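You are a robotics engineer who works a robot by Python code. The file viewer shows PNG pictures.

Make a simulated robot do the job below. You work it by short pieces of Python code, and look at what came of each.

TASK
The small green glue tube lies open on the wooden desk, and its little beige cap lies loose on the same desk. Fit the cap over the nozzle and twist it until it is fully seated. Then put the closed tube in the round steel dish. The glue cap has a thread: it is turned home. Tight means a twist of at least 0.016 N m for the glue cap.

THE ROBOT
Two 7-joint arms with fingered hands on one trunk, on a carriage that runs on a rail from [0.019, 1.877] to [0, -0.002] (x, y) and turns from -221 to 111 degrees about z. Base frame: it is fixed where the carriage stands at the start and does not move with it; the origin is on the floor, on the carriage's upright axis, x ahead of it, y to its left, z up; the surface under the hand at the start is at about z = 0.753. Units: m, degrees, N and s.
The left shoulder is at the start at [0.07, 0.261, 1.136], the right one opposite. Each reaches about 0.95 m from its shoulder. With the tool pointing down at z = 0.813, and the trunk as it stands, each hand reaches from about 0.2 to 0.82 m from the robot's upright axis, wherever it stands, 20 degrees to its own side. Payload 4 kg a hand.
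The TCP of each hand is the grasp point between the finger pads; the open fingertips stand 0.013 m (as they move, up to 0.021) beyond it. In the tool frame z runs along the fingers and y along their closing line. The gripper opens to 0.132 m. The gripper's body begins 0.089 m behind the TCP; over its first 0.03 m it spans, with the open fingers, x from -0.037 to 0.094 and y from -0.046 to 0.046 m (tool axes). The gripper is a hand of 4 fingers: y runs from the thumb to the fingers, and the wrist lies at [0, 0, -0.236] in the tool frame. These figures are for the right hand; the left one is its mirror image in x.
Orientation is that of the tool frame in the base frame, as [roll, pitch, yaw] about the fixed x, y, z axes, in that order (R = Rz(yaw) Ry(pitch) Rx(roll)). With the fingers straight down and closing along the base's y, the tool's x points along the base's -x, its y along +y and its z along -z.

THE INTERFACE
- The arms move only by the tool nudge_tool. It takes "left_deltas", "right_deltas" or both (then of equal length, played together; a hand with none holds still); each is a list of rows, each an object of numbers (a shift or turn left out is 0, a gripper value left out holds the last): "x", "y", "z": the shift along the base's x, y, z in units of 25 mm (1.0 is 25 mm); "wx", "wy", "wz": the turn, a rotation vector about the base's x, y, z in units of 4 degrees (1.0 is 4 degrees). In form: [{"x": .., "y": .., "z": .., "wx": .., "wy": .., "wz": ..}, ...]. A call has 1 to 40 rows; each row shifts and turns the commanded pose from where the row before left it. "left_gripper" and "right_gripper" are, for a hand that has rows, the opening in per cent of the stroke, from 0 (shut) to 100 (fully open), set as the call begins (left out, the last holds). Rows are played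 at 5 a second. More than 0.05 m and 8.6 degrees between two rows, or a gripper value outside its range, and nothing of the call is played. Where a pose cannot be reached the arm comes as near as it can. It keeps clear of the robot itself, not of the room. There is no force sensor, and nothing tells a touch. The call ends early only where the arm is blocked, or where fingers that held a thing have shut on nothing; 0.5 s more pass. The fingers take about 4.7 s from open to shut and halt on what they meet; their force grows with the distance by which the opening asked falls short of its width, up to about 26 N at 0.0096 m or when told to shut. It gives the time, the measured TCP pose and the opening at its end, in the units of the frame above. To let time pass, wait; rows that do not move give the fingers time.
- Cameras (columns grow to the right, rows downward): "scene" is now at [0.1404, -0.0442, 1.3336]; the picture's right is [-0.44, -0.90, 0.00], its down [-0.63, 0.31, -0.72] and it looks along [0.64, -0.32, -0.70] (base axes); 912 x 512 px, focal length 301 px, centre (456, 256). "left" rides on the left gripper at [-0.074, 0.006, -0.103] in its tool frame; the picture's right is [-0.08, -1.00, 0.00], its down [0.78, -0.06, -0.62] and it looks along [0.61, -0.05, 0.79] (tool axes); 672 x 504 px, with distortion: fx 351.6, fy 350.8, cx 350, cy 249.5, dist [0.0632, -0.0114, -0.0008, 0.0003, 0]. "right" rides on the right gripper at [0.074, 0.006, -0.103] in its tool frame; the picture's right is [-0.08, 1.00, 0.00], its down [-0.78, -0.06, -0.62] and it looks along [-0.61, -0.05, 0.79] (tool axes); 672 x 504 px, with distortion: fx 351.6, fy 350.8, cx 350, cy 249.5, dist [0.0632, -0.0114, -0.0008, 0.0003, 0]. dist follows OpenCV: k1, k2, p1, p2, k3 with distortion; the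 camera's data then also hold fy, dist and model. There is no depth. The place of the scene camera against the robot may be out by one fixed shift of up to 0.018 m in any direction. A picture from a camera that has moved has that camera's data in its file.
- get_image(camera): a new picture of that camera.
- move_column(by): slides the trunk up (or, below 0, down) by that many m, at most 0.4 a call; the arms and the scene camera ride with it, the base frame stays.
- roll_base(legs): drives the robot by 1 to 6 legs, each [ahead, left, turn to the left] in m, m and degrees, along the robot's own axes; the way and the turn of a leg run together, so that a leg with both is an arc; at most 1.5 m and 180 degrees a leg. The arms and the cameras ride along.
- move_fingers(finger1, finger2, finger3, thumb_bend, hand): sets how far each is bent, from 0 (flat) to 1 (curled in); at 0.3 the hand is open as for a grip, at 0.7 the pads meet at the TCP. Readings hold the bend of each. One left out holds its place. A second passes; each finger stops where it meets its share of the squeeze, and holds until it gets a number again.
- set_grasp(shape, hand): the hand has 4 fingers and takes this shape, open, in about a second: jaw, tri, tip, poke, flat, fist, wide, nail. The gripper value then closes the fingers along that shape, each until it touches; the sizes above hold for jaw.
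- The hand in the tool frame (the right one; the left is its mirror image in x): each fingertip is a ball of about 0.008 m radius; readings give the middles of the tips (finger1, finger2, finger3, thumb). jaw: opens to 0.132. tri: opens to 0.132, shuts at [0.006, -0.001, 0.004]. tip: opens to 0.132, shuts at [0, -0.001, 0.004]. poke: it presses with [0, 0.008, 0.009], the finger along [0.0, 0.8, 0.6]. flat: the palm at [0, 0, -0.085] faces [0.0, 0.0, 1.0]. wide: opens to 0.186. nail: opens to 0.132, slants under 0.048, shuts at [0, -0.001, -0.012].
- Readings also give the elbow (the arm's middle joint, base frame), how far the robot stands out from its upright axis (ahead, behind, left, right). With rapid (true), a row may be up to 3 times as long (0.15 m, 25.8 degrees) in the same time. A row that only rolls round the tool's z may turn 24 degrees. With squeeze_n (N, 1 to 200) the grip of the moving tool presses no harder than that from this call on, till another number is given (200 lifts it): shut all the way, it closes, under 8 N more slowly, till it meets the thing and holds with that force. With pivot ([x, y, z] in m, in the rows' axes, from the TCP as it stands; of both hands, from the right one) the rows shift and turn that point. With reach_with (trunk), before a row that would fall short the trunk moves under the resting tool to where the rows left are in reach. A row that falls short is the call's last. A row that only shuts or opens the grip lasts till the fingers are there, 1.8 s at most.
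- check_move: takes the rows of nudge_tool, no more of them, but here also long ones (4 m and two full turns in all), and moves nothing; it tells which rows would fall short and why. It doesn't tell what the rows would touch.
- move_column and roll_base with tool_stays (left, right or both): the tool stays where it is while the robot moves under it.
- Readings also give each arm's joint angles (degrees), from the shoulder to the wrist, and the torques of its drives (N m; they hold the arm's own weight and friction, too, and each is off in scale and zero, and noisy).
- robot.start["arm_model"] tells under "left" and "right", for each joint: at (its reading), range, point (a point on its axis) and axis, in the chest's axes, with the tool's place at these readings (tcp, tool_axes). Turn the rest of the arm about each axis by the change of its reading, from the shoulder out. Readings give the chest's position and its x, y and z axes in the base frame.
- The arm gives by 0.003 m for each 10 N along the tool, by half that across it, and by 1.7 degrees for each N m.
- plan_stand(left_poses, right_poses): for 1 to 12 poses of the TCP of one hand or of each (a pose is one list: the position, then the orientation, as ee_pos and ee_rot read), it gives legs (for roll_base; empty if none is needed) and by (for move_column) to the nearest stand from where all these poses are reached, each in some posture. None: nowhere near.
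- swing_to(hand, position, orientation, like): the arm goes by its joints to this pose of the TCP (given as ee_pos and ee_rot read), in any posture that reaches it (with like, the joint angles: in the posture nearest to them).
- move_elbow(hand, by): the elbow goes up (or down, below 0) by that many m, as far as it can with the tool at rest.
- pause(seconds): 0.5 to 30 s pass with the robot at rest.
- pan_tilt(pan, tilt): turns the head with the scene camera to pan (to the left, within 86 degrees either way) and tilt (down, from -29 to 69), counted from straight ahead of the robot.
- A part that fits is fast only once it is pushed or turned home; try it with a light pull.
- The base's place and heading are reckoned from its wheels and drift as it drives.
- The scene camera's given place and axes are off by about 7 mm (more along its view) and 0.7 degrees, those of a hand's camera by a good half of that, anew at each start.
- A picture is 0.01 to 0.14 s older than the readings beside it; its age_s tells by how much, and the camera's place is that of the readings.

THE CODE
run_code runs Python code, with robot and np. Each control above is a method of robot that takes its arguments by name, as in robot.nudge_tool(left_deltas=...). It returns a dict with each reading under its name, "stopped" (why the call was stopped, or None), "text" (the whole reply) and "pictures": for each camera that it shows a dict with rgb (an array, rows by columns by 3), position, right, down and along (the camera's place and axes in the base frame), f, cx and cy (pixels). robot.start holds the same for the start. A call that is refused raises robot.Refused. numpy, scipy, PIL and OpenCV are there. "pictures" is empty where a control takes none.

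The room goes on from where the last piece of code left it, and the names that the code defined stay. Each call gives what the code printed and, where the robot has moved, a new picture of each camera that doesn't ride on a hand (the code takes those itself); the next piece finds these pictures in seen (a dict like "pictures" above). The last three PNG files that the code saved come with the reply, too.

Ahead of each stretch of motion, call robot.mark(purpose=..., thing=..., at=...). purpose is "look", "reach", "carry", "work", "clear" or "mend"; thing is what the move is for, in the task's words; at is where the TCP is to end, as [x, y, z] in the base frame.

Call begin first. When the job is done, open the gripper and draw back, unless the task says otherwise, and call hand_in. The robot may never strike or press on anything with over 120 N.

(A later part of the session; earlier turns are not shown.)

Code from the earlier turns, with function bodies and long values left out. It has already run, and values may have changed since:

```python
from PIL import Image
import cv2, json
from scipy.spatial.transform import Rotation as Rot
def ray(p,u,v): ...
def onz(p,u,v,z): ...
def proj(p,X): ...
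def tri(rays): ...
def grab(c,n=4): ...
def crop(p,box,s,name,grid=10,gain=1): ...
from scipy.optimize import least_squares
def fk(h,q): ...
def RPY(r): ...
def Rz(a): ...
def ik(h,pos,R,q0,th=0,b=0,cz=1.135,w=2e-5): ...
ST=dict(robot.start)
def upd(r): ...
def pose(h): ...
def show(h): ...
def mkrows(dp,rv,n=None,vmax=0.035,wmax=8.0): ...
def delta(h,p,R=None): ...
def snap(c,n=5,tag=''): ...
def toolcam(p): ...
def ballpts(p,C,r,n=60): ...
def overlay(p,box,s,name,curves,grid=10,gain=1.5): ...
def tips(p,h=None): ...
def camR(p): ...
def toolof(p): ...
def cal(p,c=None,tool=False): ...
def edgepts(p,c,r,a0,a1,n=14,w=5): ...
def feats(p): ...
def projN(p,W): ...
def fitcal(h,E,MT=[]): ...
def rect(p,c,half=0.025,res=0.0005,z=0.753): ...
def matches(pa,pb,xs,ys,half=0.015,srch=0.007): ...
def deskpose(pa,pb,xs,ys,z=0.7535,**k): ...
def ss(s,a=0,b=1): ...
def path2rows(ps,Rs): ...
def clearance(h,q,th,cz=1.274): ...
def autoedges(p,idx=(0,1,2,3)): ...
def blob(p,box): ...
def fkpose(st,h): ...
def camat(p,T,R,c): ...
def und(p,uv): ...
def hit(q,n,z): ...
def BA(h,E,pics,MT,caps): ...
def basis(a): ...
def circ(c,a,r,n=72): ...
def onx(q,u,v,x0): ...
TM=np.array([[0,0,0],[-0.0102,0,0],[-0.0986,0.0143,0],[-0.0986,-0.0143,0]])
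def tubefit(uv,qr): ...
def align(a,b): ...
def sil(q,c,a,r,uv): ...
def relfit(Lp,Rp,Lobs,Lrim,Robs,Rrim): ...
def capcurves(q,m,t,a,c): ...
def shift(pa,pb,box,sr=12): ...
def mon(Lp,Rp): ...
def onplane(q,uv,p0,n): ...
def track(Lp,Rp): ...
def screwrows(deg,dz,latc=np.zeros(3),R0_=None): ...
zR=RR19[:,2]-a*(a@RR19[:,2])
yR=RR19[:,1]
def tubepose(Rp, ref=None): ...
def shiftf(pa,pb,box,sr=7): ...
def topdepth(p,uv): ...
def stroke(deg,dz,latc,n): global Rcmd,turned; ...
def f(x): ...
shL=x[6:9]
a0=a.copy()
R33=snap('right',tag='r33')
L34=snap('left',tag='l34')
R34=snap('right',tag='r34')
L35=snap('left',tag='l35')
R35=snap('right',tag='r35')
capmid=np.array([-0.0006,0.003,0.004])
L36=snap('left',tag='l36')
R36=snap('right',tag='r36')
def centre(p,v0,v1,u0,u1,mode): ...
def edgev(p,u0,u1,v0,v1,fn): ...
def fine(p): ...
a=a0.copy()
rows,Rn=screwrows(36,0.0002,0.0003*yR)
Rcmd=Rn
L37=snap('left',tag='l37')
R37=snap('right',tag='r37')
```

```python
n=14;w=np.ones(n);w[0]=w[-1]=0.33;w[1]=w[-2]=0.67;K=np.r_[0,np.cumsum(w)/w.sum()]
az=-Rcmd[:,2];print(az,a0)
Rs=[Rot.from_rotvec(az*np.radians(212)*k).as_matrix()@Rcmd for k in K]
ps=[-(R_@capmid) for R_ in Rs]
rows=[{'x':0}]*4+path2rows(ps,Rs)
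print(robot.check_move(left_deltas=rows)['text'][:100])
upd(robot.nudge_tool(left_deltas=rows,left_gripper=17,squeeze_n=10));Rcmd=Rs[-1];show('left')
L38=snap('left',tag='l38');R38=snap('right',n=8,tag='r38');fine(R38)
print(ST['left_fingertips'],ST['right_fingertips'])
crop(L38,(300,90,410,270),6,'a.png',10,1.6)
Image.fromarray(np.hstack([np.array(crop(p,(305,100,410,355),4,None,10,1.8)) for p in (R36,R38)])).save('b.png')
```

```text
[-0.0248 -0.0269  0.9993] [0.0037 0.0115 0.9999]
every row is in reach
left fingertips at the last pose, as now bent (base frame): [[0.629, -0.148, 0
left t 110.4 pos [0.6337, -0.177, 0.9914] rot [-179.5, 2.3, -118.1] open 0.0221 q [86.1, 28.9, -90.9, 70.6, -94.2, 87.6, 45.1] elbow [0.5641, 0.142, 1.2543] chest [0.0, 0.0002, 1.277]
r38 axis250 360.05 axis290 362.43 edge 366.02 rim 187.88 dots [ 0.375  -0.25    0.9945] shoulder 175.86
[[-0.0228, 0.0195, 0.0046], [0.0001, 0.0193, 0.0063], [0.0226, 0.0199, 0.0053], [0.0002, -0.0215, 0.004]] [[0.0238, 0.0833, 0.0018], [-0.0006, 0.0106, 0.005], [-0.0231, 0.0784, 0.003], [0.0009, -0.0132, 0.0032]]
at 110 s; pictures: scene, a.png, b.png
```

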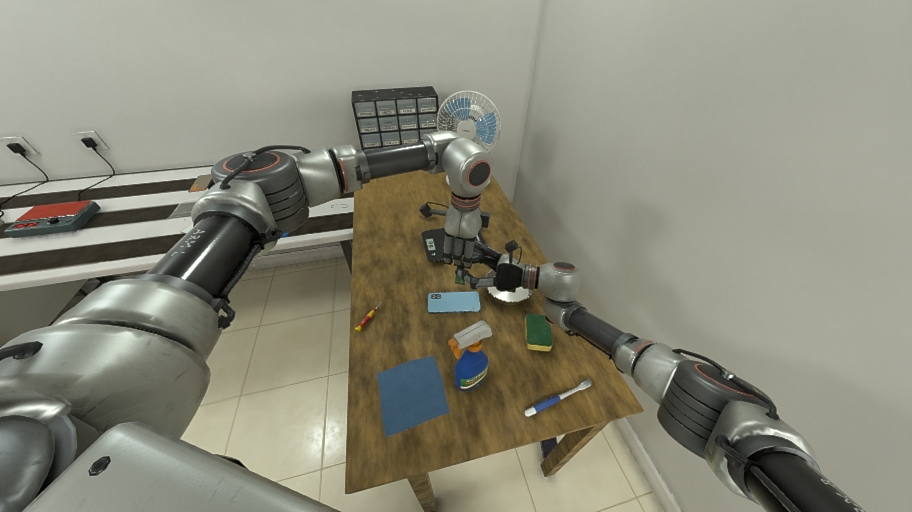

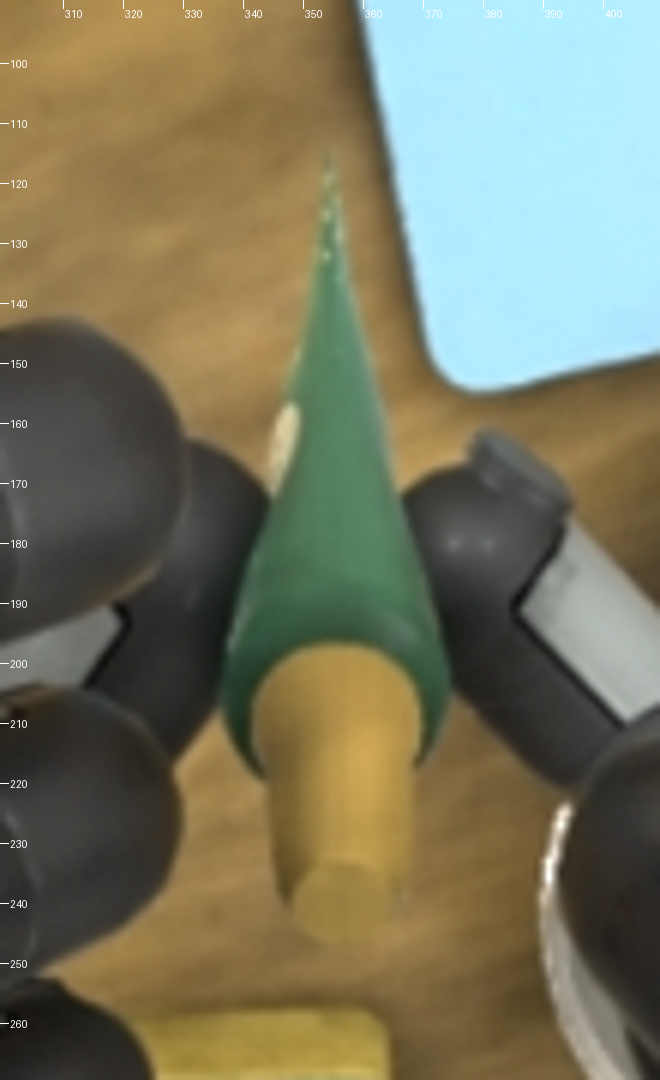

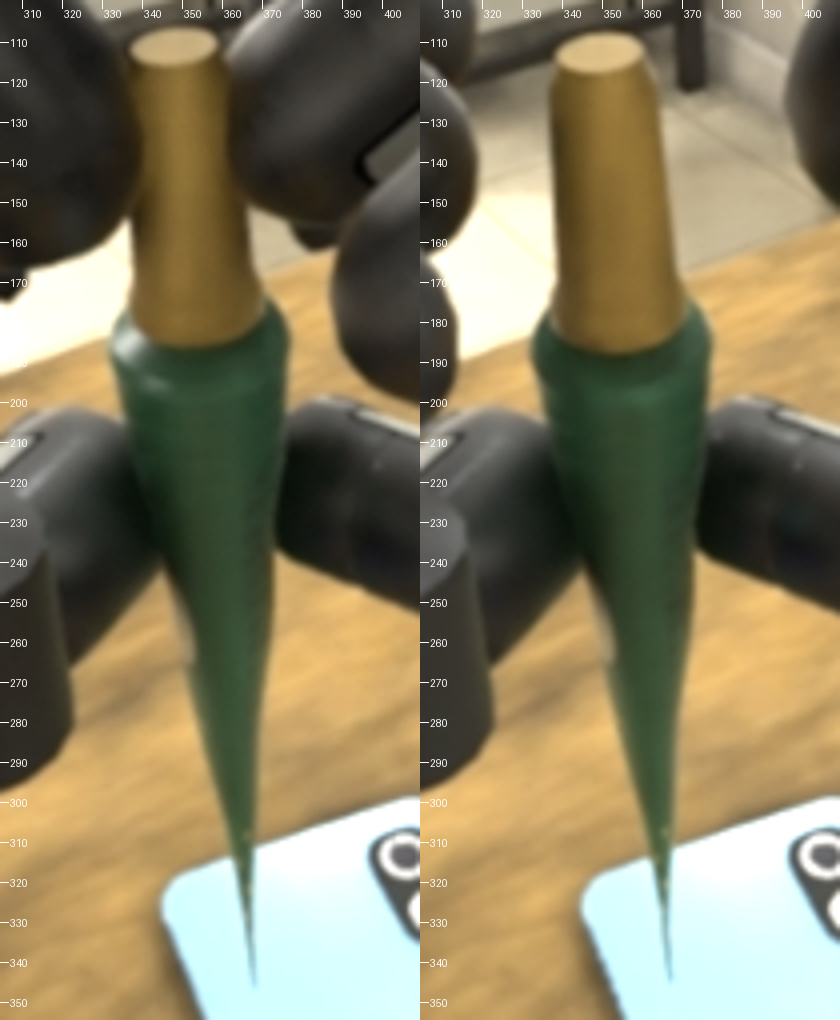

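```python
def disc(p,box):
    a_=p['rgb'][box[1]:box[3],box[0]:box[2]].astype(float);g=cv2.resize(a_[...,0]+a_[...,1],None,fx=8,fy=8,interpolation=cv2.INTER_CUBIC)
    th=0.85*np.percentile(g,97);nl,lab,st,cen=cv2.connectedComponentsWithStats((g>th).astype(np.uint8));k=lab[lab.shape[0]//2,lab.shape[1]//2]
    return (cen[k]+.5)/8-.5+box[:2]
print(disc(R36,(335,103,362,120)),disc(R37,(335,104,362,121)),disc(R38,(336,104,363,121)))
ql,qr=cal(L38),cal(R38);TRn,RRn=toolof(R38);TLn,RLn=toolof(L38)
fb=[TRn+RRn@np.array(ST['right_fingertips'][i]) for i in (1,3)]
def f(x):
    q=dict(ql);q['position']=ql['position']+x[6:9]
    Rm=RRn@Rot.from_rotvec(x[3:6]).as_matrix();t_=TRn+RRn@x[:3];a_=Rm[:,0];W=TM@Rm.T+t_;top=t_+x[9]*a_;mo_=top-0.0213*a_
    r=[(projN(q,[top,W[3]])-[(356.6,240),(354.2,112.5)]).ravel()*[1,1,1,.3],(projN(qr,[top,W[2]])-[(349.4,112.5),(367.3,346.5)]).ravel()*[1,1,1,.3]]
    r.append(sil(q,mo_,a_,0.0056,np.array([(341.5,208),(344,201.3),(349,197.5),(356,196.2),(363,198),(368,203),(369.7,208)]))*0.5)
    r.append(sil(qr,mo_,a_,0.0056,np.array([(337.3,179),(341,184.5),(347,187.3),(354,188),(362,186.3),(368,182.5),(371,177)]))*0.5)
    r.append([(np.linalg.norm(np.cross(fb[0]-ray(q,*uv)[0],ray(q,*uv)[1]))-0.0077)/0.0012 for uv in [(366.5,172),(371,168),(376,166.7)]])
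    r.append([(np.linalg.norm(np.cross(fb[1]-ray(q,*uv)[0],ray(q,*uv)[1]))-0.0091)/0.0012 for uv in [(332,162.5),(339,165.7),(344,171.5)]])
    return np.r_[np.concatenate(r)/0.5,(x[6:9]-shL)/0.002,(x[9]-0.0062)/0.0006]
s=least_squares(f,np.r_[0.036,-0.001,0.0,Rot.from_euler('xy',[-90,7],degrees=True).as_rotvec(),shL,0.0062],x_scale=[1e-3]*3+[1e-2]*3+[1e-3]*4);x=s.x
Rm=Rot.from_rotvec(x[3:6]).as_matrix();print(x[:3]*1e3,x[6:]*1e3,s.cost);print(Rm)
tip_r2,Rm2=x[:3].copy(),Rm.copy()
g=x[:3]-Rm[:,0]*x[0]/Rm[0,0];print('axis at pads (right tool) mm',g*1e3)
tW=TRn+RRn@x[:3];aW=RRn@Rm[:,0]
tipL=RLn.T@(tW-TLn-x[6:9]);print('aW',aW,'in left tool: tip',tipL*1e3,'axis',RLn.T@aW)
```

```text
[348.2812 111.3479] [348.2451 112.808 ] [349.7169 112.935 ]
[36.0467  0.1133 -1.0173] [-1.5042 -0.0283 -0.8383  6.048 ] 3.7736372043244426
[[ 0.994  -0.1093 -0.0023]
 [ 0.0077  0.0497  0.9987]
 [-0.109  -0.9928  0.0503]]
axis at pads (right tool) mm [ 0.     -0.1672  2.9369]
aW [-0.0002 -0.0096  1.    ] in left tool: tip [-1.0723  1.6485  3.3935] axis [-0.0295 -0.0096 -0.9995]
at 110 s; pictures: none, as the robot has not moved
```

```python
a=aW.copy();Ra=align(-RLn[:,2],a)
capmid=np.array([-0.0003,0.0025,0.004])
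dp=RLn@tipL-Ra@RLn@np.array([capmid[0],capmid[1],tipL[2]])
upd(robot.nudge_tool(left_deltas=mkrows(dp,Rot.from_matrix(Ra).as_rotvec(degrees=True),n=2),left_gripper=13));Rcmd=Ra@Rcmd
upd(robot.nudge_tool(left_deltas=[{'x':0}],left_gripper=0,squeeze_n=10));show('left')
L39=snap('left',tag='l39');R39=snap('right',n=8,tag='r39');fine(R39)
print(ST['left_fingertips'],ST['right_fingertips']);print(ST['left_joint torques'],ST['right_joint torques'])
crop(L39,(300,90,410,270),6,'a.png',10,1.6)
Image.fromarray(np.hstack([np.array(crop(p,(305,100,410,355),4,None,10,1.8)) for p in (R38,R39)])).save('b.png')
```

```text
left t 113.2 pos [0.6373, -0.1781, 0.9905] rot [-180.0, 0.3, -118.3] open 0.0004 q [85.4, 29.6, -90.1, 70.2, -93.1, 86.7, 43.7] elbow [0.5637, 0.1443, 1.2518] chest [0.0, 0.0002, 1.277]
r39 axis250 362.35 axis290 367.05 edge 373.63 rim 189.04 dots [-3.      1.125   0.3559] shoulder 177.75
[[-0.0236, 0.002, 0.0034], [0.0001, 0.0148, 0.0057], [0.023, 0.0034, 0.0027], [0.0006, -0.006, 0.0023]] [[0.0238, 0.0833, 0.0018], [-0.0006, 0.0106, 0.005], [-0.0231, 0.0784, 0.003], [0.0009, -0.0132, 0.0032]]
[24.12, 0.3, 8.62, -1.67, 1.04, 0.07, 0.23] [22.0, -2.28, 5.87, 1.99, 1.0, 0.17, -0.08]
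at 113 s; pictures: scene, a.png, b.png
```

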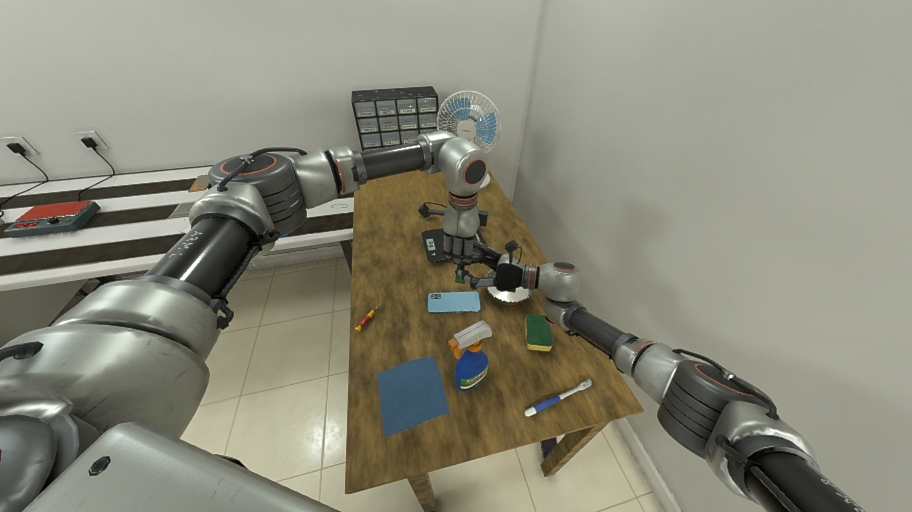

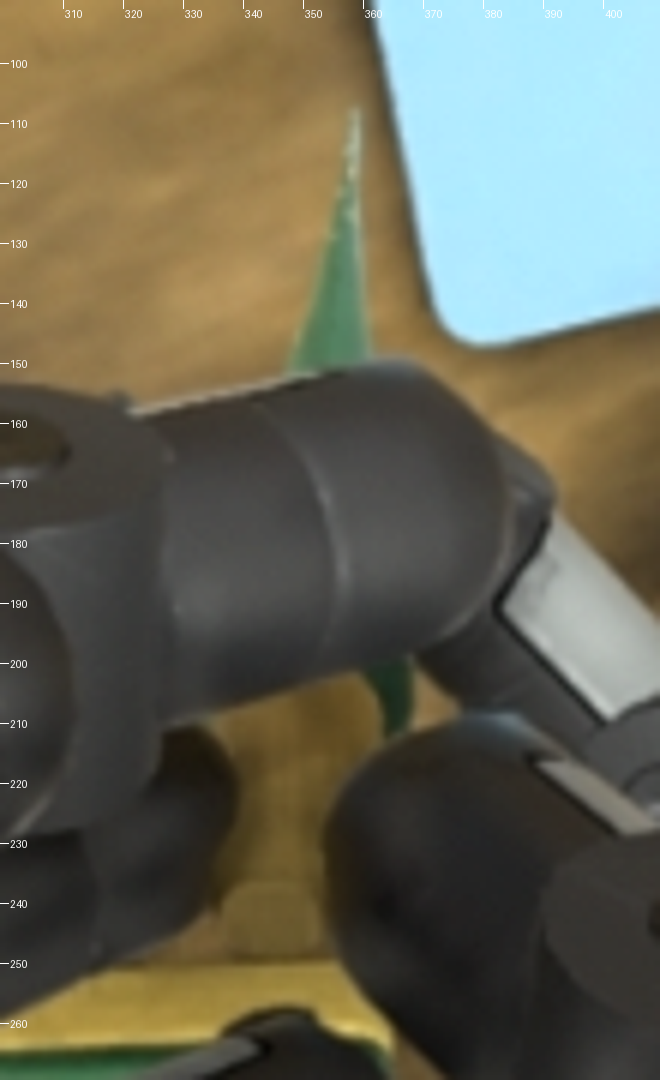

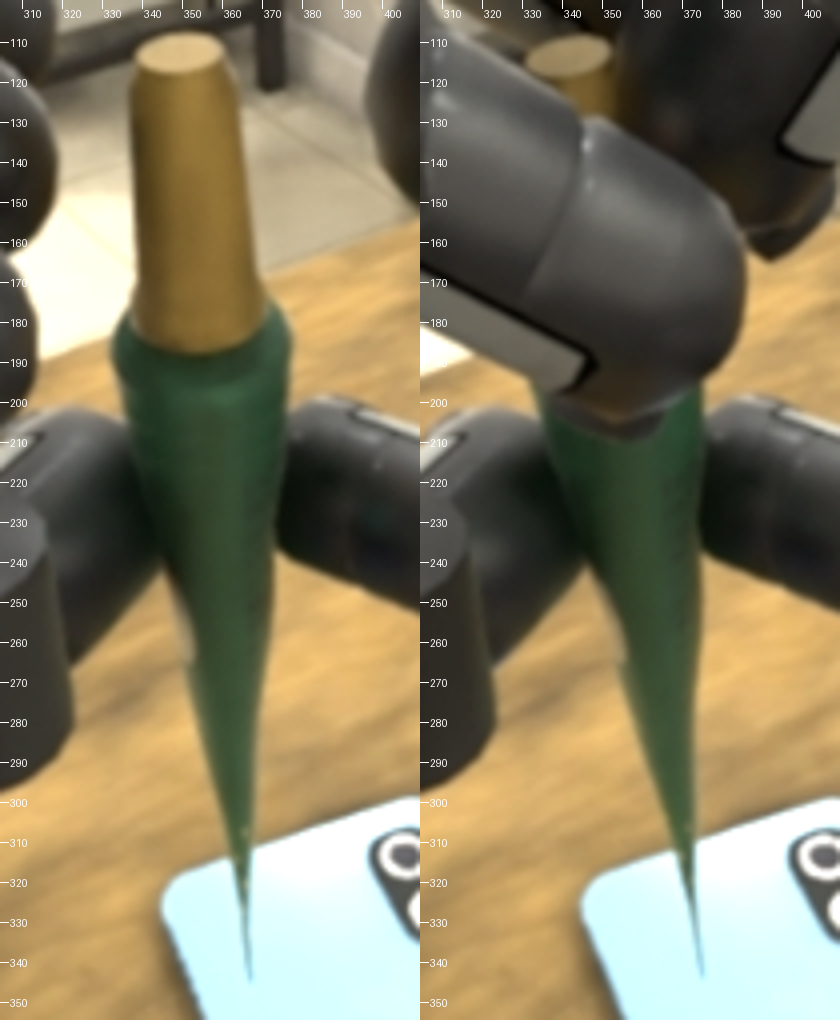

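```python
capmid=np.array([-0.0003,0.005,0.004])
def fine2(p):
    print(p['tag'],'axis250',round(centre(p,244,256,334,386,'wood'),2),'axis290',round(centre(p,284,298,346,380,'wood'),2),'edge',round(centre(p,328,340,354,382,'blue'),2))
def stroke2(deg,dz,latc,n):
    global Rcmd
    rows,Rn=screwrows(deg,dz,latc)
    upd(robot.nudge_tool(left_deltas=rows));Rcmd=Rn;show('left')
    Lp=snap('left',tag='l'+n);Rp=snap('right',n=8,tag='r'+n);fine2(R38);fine2(Rp)
    print(ST['left_fingertips'],ST['right_fingertips']);print(ST['left_joint torques'],ST['right_joint torques'])
    crop(Lp,(300,90,410,270),5,'a.png',10,1.6)
    Image.fromarray(np.hstack([np.array(crop(p,(305,100,410,355),4,None,10,1.8)) for p in (R38,Rp)])).save('b.png');return Lp,Rp
L40,R40=stroke2(35,0.0002,0.0018*yR,'40')
```

```text
left t 114.9 pos [0.6353, -0.1788, 0.9901] rot [179.7, 0.1, -153.5] open 0.0001 q [85.5, 29.2, -90.3, 69.8, -93.0, 86.8, 8.6] elbow [0.5646, 0.1442, 1.2473] chest [0.0, 0.0002, 1.277]
r38 axis250 358.77 axis290 362.49 edge 366.03
r40 axis250 359.65 axis290 365.23 edge 370.49
[[-0.0236, 0.002, 0.0034], [0.0001, 0.0148, 0.0057], [0.023, 0.0017, 0.0029], [-0.0005, -0.006, 0.0033]] [[0.0238, 0.0833, 0.0018], [-0.0006, 0.0106, 0.005], [-0.0231, 0.0784, 0.003], [0.0009, -0.0132, 0.0032]]
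[24.12, 0.46, 8.11, -1.21, 0.98, 0.01, 0.25] [21.89, -1.52, 5.78, 2.65, 1.02, 0.35, -0.09]
at 115 s; pictures: scene, a.png, b.png
```

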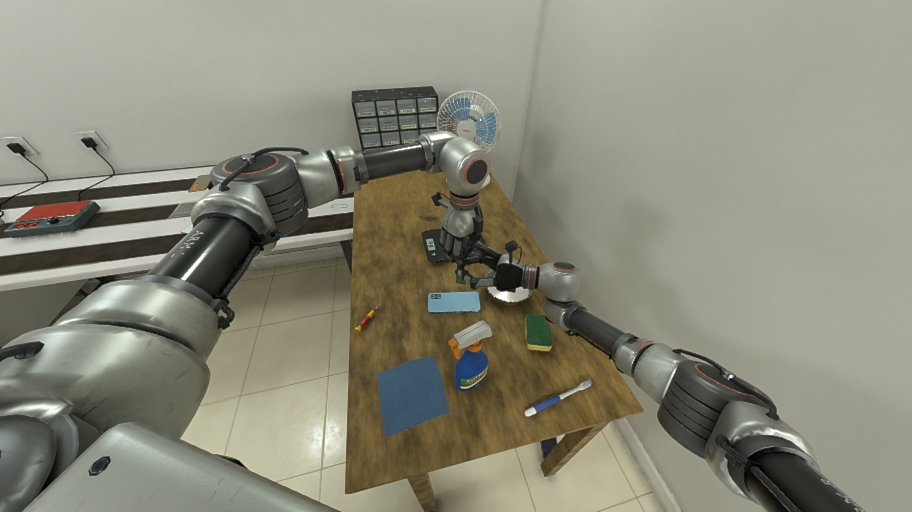

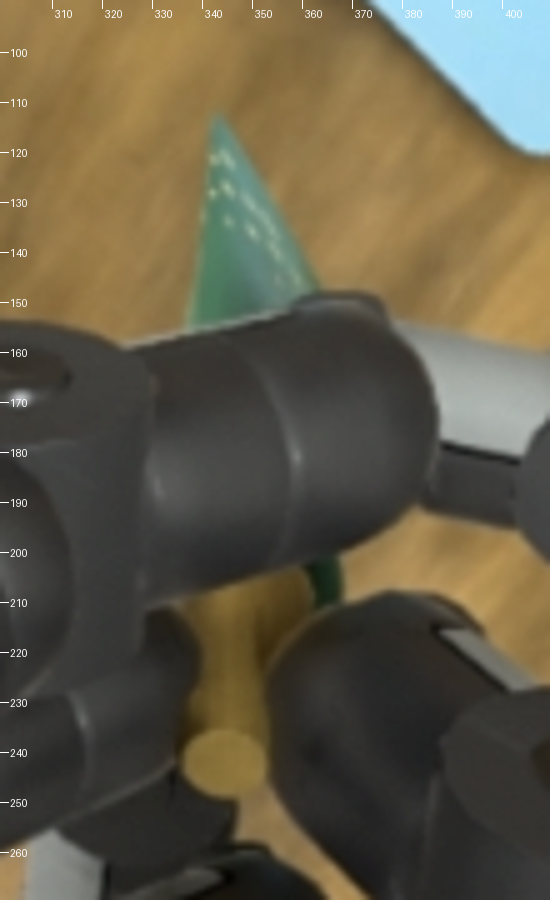

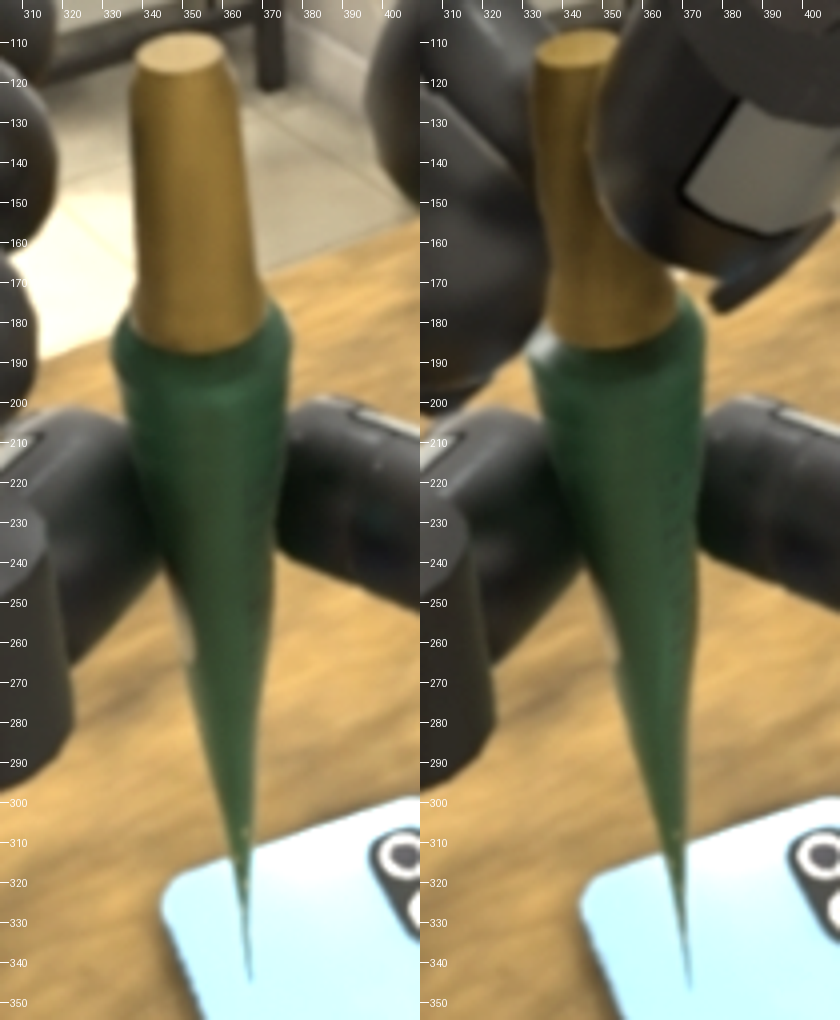

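```python
L41,R41=stroke2(40,0.0002,0.0010*yR-0.0003*zR,'41')
```

```text
left t 116.5 pos [0.6332, -0.1812, 0.9901] rot [179.7, 0.0, 166.4] open 0.0001 q [85.6, 29.3, -90.3, 70.4, -92.9, 86.5, -31.1] elbow [0.5687, 0.1436, 1.2494] chest [0.0, 0.0002, 1.277]
r38 axis250 358.77 axis290 362.49 edge 366.03
r41 axis250 359.57 axis290 366.09 edge 372.01
[[-0.0225, 0.004, 0.0045], [-0.0001, 0.0142, 0.0068], [0.0227, 0.0038, 0.0048], [-0.0001, -0.0075, 0.0037]] [[0.0238, 0.0833, 0.0018], [-0.0006, 0.0106, 0.005], [-0.0225, 0.0768, 0.0043], [0.0009, -0.0132, 0.0032]]
[23.37, 1.55, 8.45, -1.43, 1.08, 0.06, 0.33] [22.56, -2.93, 6.89, 2.0, 1.15, 0.17, -0.13]
at 117 s; pictures: scene, a.png, b.png
```

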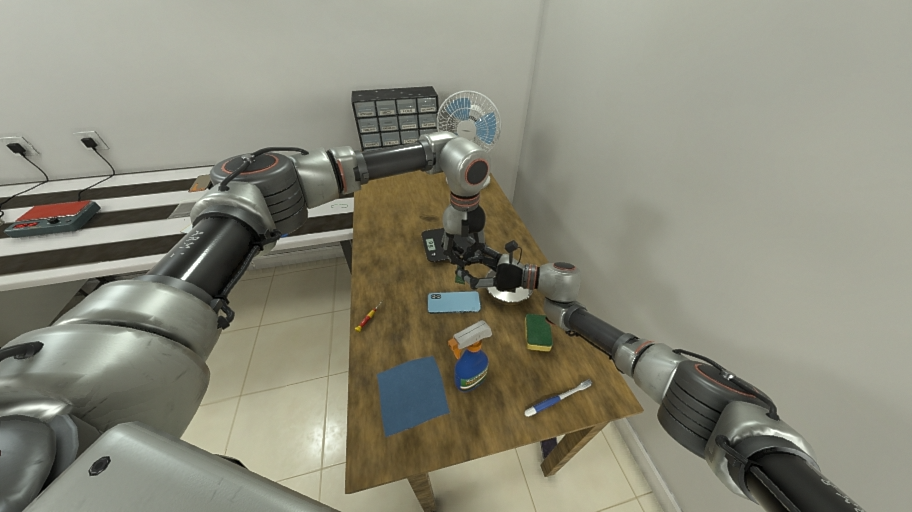

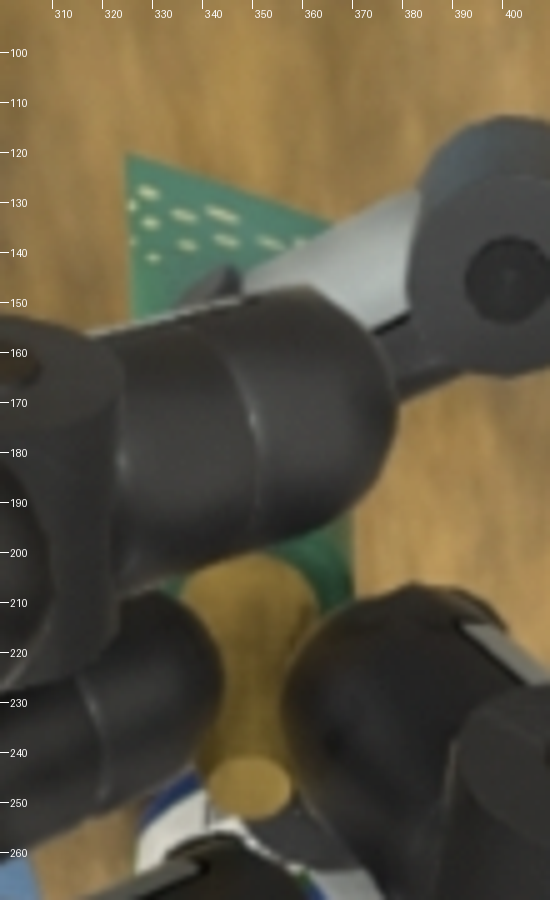

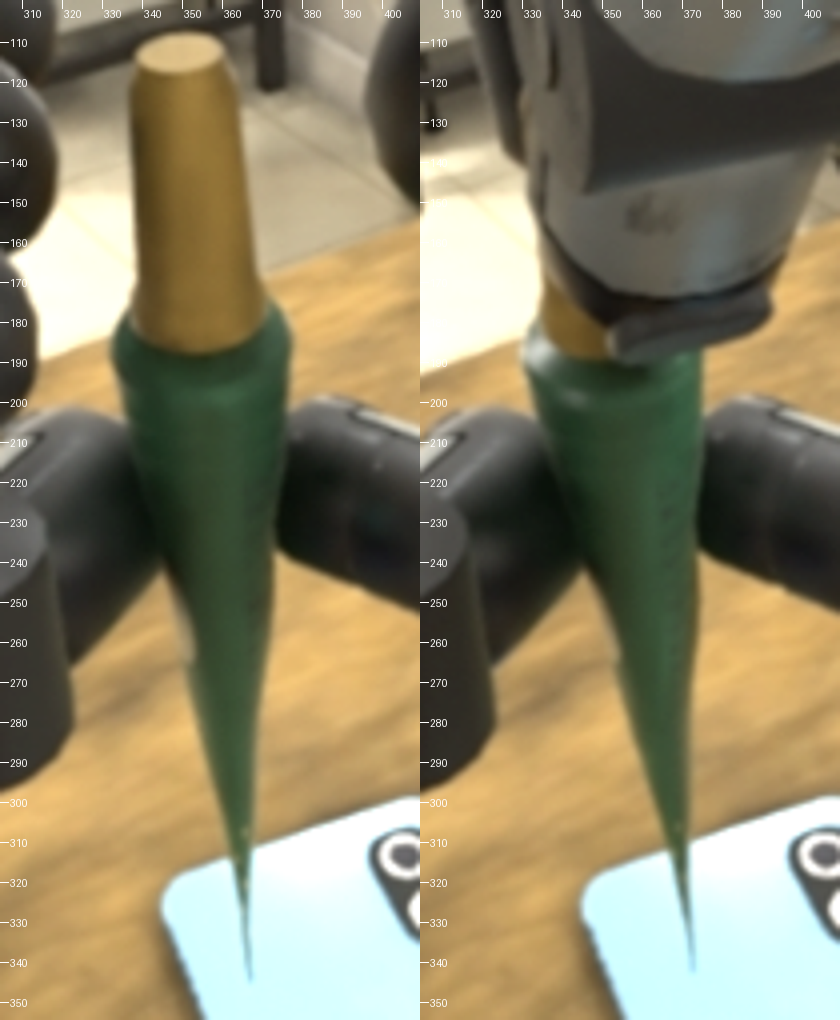

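```python
for p in (R34,R35,R36,R37,R38,R39,R40,R41):
    fine2(p)
Image.fromarray(np.hstack([np.array(crop(p,(335,205,385,350),6,None,10,2.0)) for p in (R38,R39,R40,R41)])).save('a.png')
# twist from the tail edge in the left picture
for Lp,uvs in ((L41,[(324.6,120),(366,134.2)]),):
    q=cal(Lp);z=tW[2]-0.0986;A_,B_=[onz(q,*uv,z) for uv in uvs];d=B_-A_;print('tail azimuth',np.degrees(np.arctan2(d[1],d[0])))
w_=RRn@Rm2[:,1];print('ref azimuth',np.degrees(np.arctan2(w_[1],w_[0])))
crop(L41,(315,110,385,160),14,'b.png',5,1.6);
Image.fromarray(np.hstack([np.array(crop(p,(315,190,385,265),6,None,10,2.2)) for p in (L39,L40,L41)])).save('c.png')
```

```text
r34 axis250 358.62 axis290 361.92 edge 365.7
r35 axis250 358.93 axis290 362.69 edge 366.51
r36 axis250 358.87 axis290 362.87 edge 366.95
r37 axis250 358.47 axis290 362.65 edge 366.47
r38 axis250 358.77 axis290 362.49 edge 366.03
r39 axis250 360.66 axis290 367.27 edge 373.7
r40 axis250 359.65 axis290 365.23 edge 370.49
r41 axis250 359.57 axis290 366.09 edge 372.01
tail azimuth -117.69733282085383
ref azimuth -116.28374280632947
at 117 s; pictures: a.png, b.png, c.png
```

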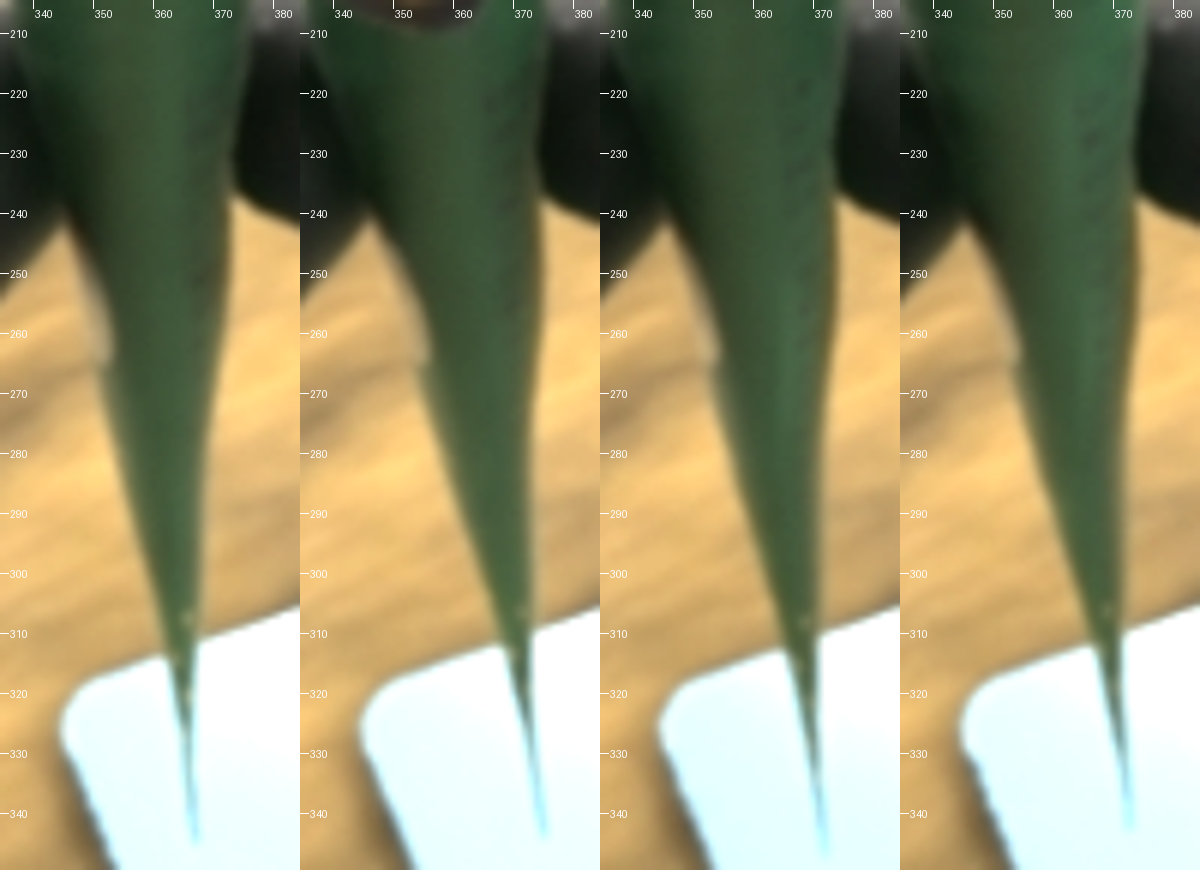

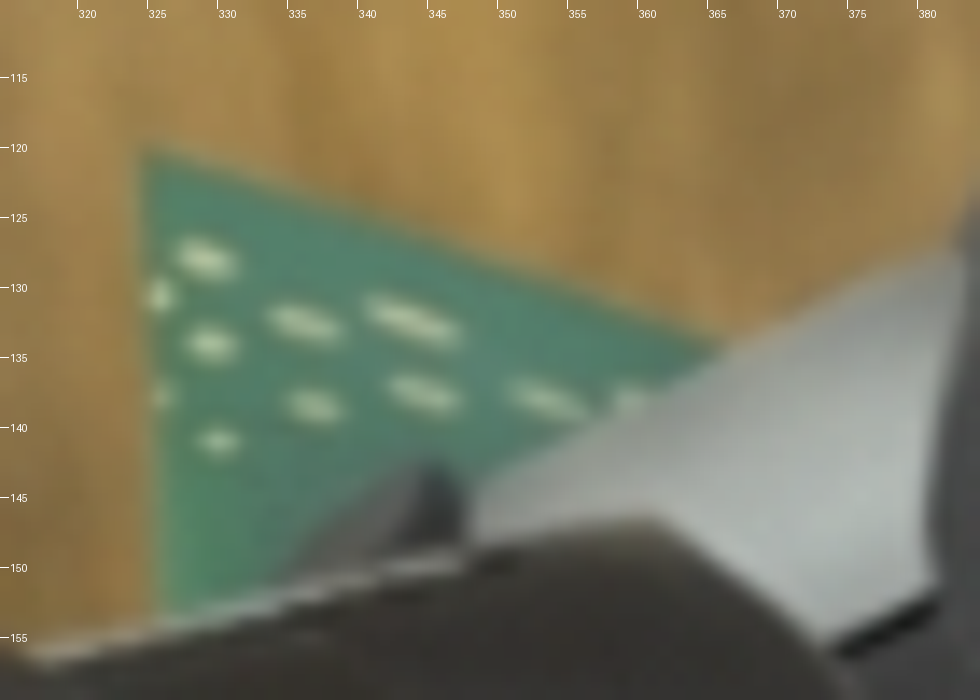

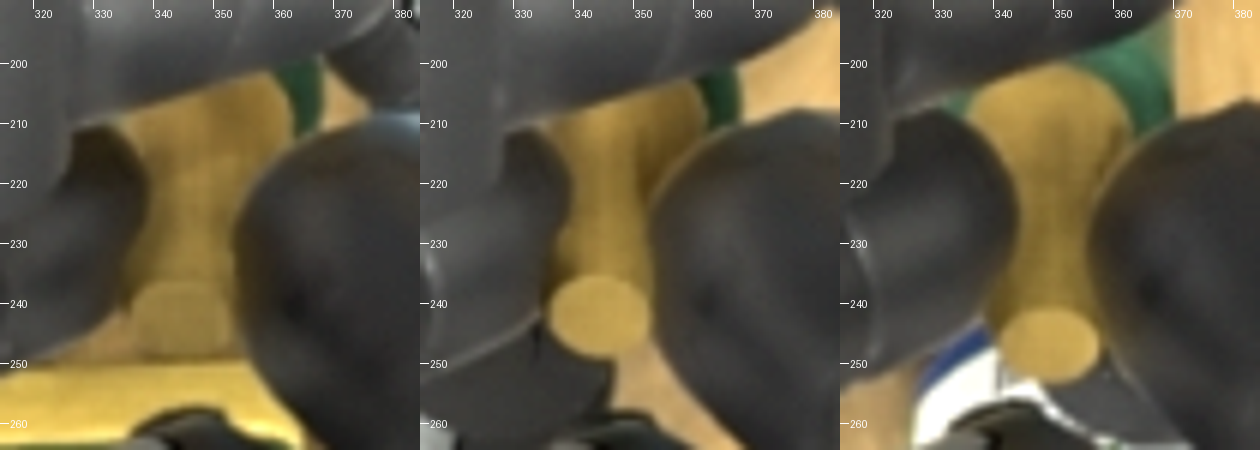

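```python
capmid=np.array([0.0012,0.0038,0.004])
rows,Rn=screwrows(20,0.0,0.0016*yR+0.0006*zR)
upd(robot.nudge_tool(left_deltas=[{'x':0}]*2+rows,left_gripper=0,squeeze_n=17));Rcmd=Rn;show('left')
L42=snap('left',n=8,tag='l42');R42=snap('right',n=8,tag='r42');fine2(R38);fine2(R42)
print(ST['left_fingertips'],ST['right_fingertips']);print(ST['left_joint torques'],ST['right_joint torques'])
crop(L42,(300,100,410,270),6,'a.png',10,1.8)
Image.fromarray(np.hstack([np.array(crop(p,(315,150,395,355),5,None,10,1.8)) for p in (R38,R41,R42)])).save('b.png')
```

```text
left t 118.2 pos [0.634, -0.1811, 0.9901] rot [179.7, -0.5, 146.5] open 0.0001 q [85.6, 28.9, -90.4, 69.6, -92.7, 86.8, -51.4] elbow [0.5639, 0.1395, 1.253] chest [0.0001, 0.0002, 1.277]
r38 axis250 358.77 axis290 362.49 edge 366.03
r42 axis250 360.12 axis290 366.45 edge 372.63
[[-0.0227, 0.0019, 0.0034], [-0.0001, 0.0142, 0.0068], [0.023, 0.0016, 0.0038], [-0.0005, -0.0054, 0.0032]] [[0.0238, 0.0833, 0.0018], [-0.0006, 0.0106, 0.005], [-0.0225, 0.0768, 0.0043], [0.0009, -0.0132, 0.0032]]
[23.6, 0.31, 8.0, -1.7, 1.1, 0.12, 0.28] [23.14, -2.36, 6.84, 1.99, 1.39, 0.23, -0.05]
at 118 s; pictures: scene, a.png, b.png
```

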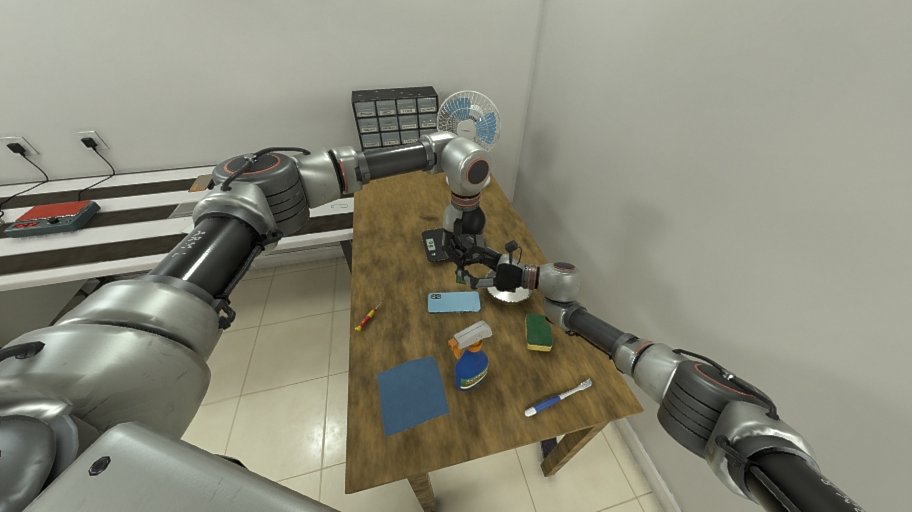

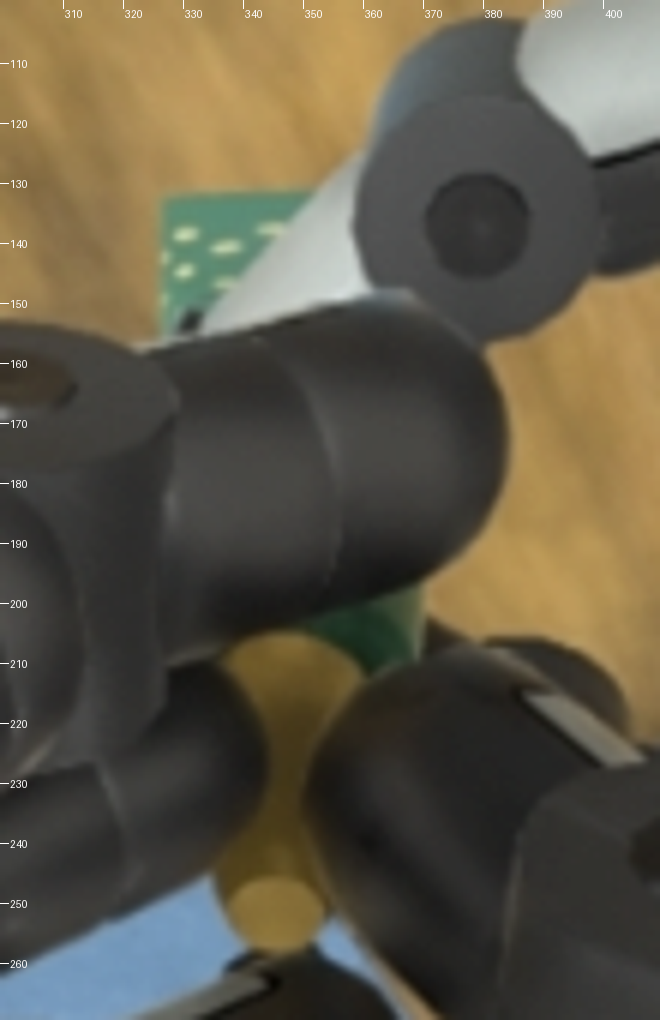

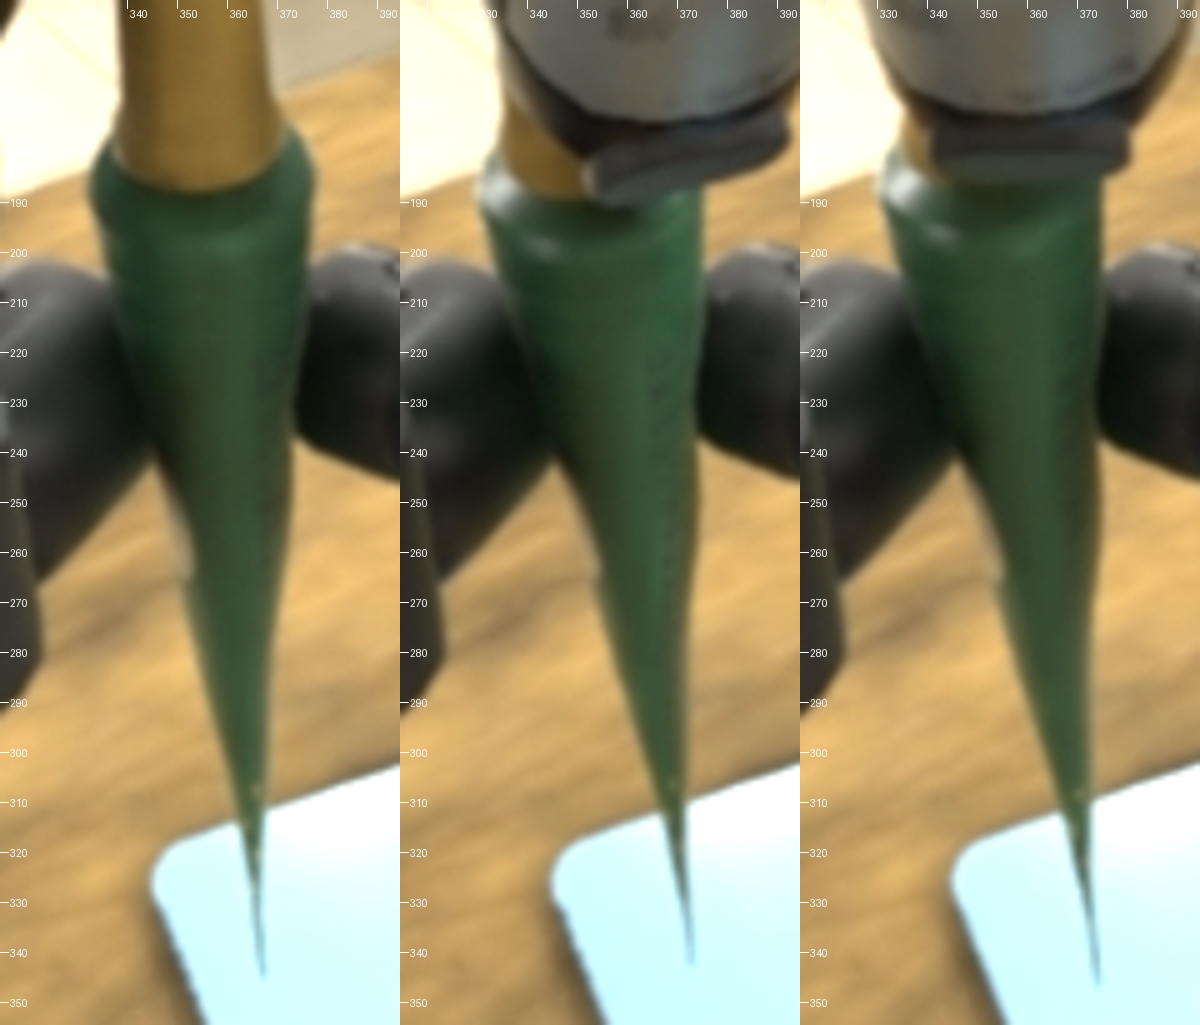

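```python
n=8;K=[ss(k) for k in np.linspace(0,1,n+1)]
Rs=[Rot.from_rotvec(-Rcmd[:,2]*np.radians(55)*k).as_matrix()@Rcmd for k in K]
c0=np.array([0.003,0.0045,0.004]);c1=np.array([0,0.0003,0.004])
ps=[-(R_@(c0+(c1-c0)*k))+(0.0018*yR-0.0004*zR)*k for R_,k in zip(Rs,K)]
upd(robot.nudge_tool(left_deltas=[{'x':0}]*5+path2rows(ps,Rs),left_gripper=16));Rcmd=Rs[-1];show('left')
L43=snap('left',n=8,tag='l43');R43=snap('right',n=8,tag='r43');fine(R38);fine(R43);fine2(R43)
print(disc(R38,(336,104,363,121)),disc(R43,(334,105,361,122)))
print(ST['left_fingertips'],ST['right_fingertips'])
crop(L43,(300,100,410,270),6,'a.png',10,1.8)
Image.fromarray(np.hstack([np.array(crop(p,(305,100,410,355),4,None,10,1.8)) for p in (R38,R43)])).save('b.png')
```

```text
left t 122.1 pos [0.6331, -0.1775, 0.9919] rot [179.7, 0.1, -158.3] open 0.0216 q [87.1, 29.7, -92.3, 70.7, -91.3, 86.1, 4.1] elbow [0.5657, 0.1463, 1.2554] chest [0.0004, 0.0003, 1.2722]
r38 axis250 360.05 axis290 362.43 edge 366.02 rim 187.88 dots [ 0.375  -0.25    0.9945] shoulder 175.86
r43 axis250 361.22 axis290 364.37 edge 368.53 rim 187.89 dots [ 2.625  -0.875   0.9935] shoulder 175.71
r43 axis250 359.48 axis290 364.42 edge 368.53
[349.7169 112.935 ] [349.3953 112.9133]
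[[-0.0234, 0.0185, 0.0046], [0.0001, 0.0197, 0.0055], [0.0228, 0.0189, 0.0056], [0.0001, -0.0205, 0.0036]] [[0.0238, 0.0833, 0.0018], [-0.0006, 0.0106, 0.005], [-0.0225, 0.0768, 0.0043], [-0.0003, -0.0121, 0.0035]]
at 122 s; pictures: scene, a.png, b.png
```

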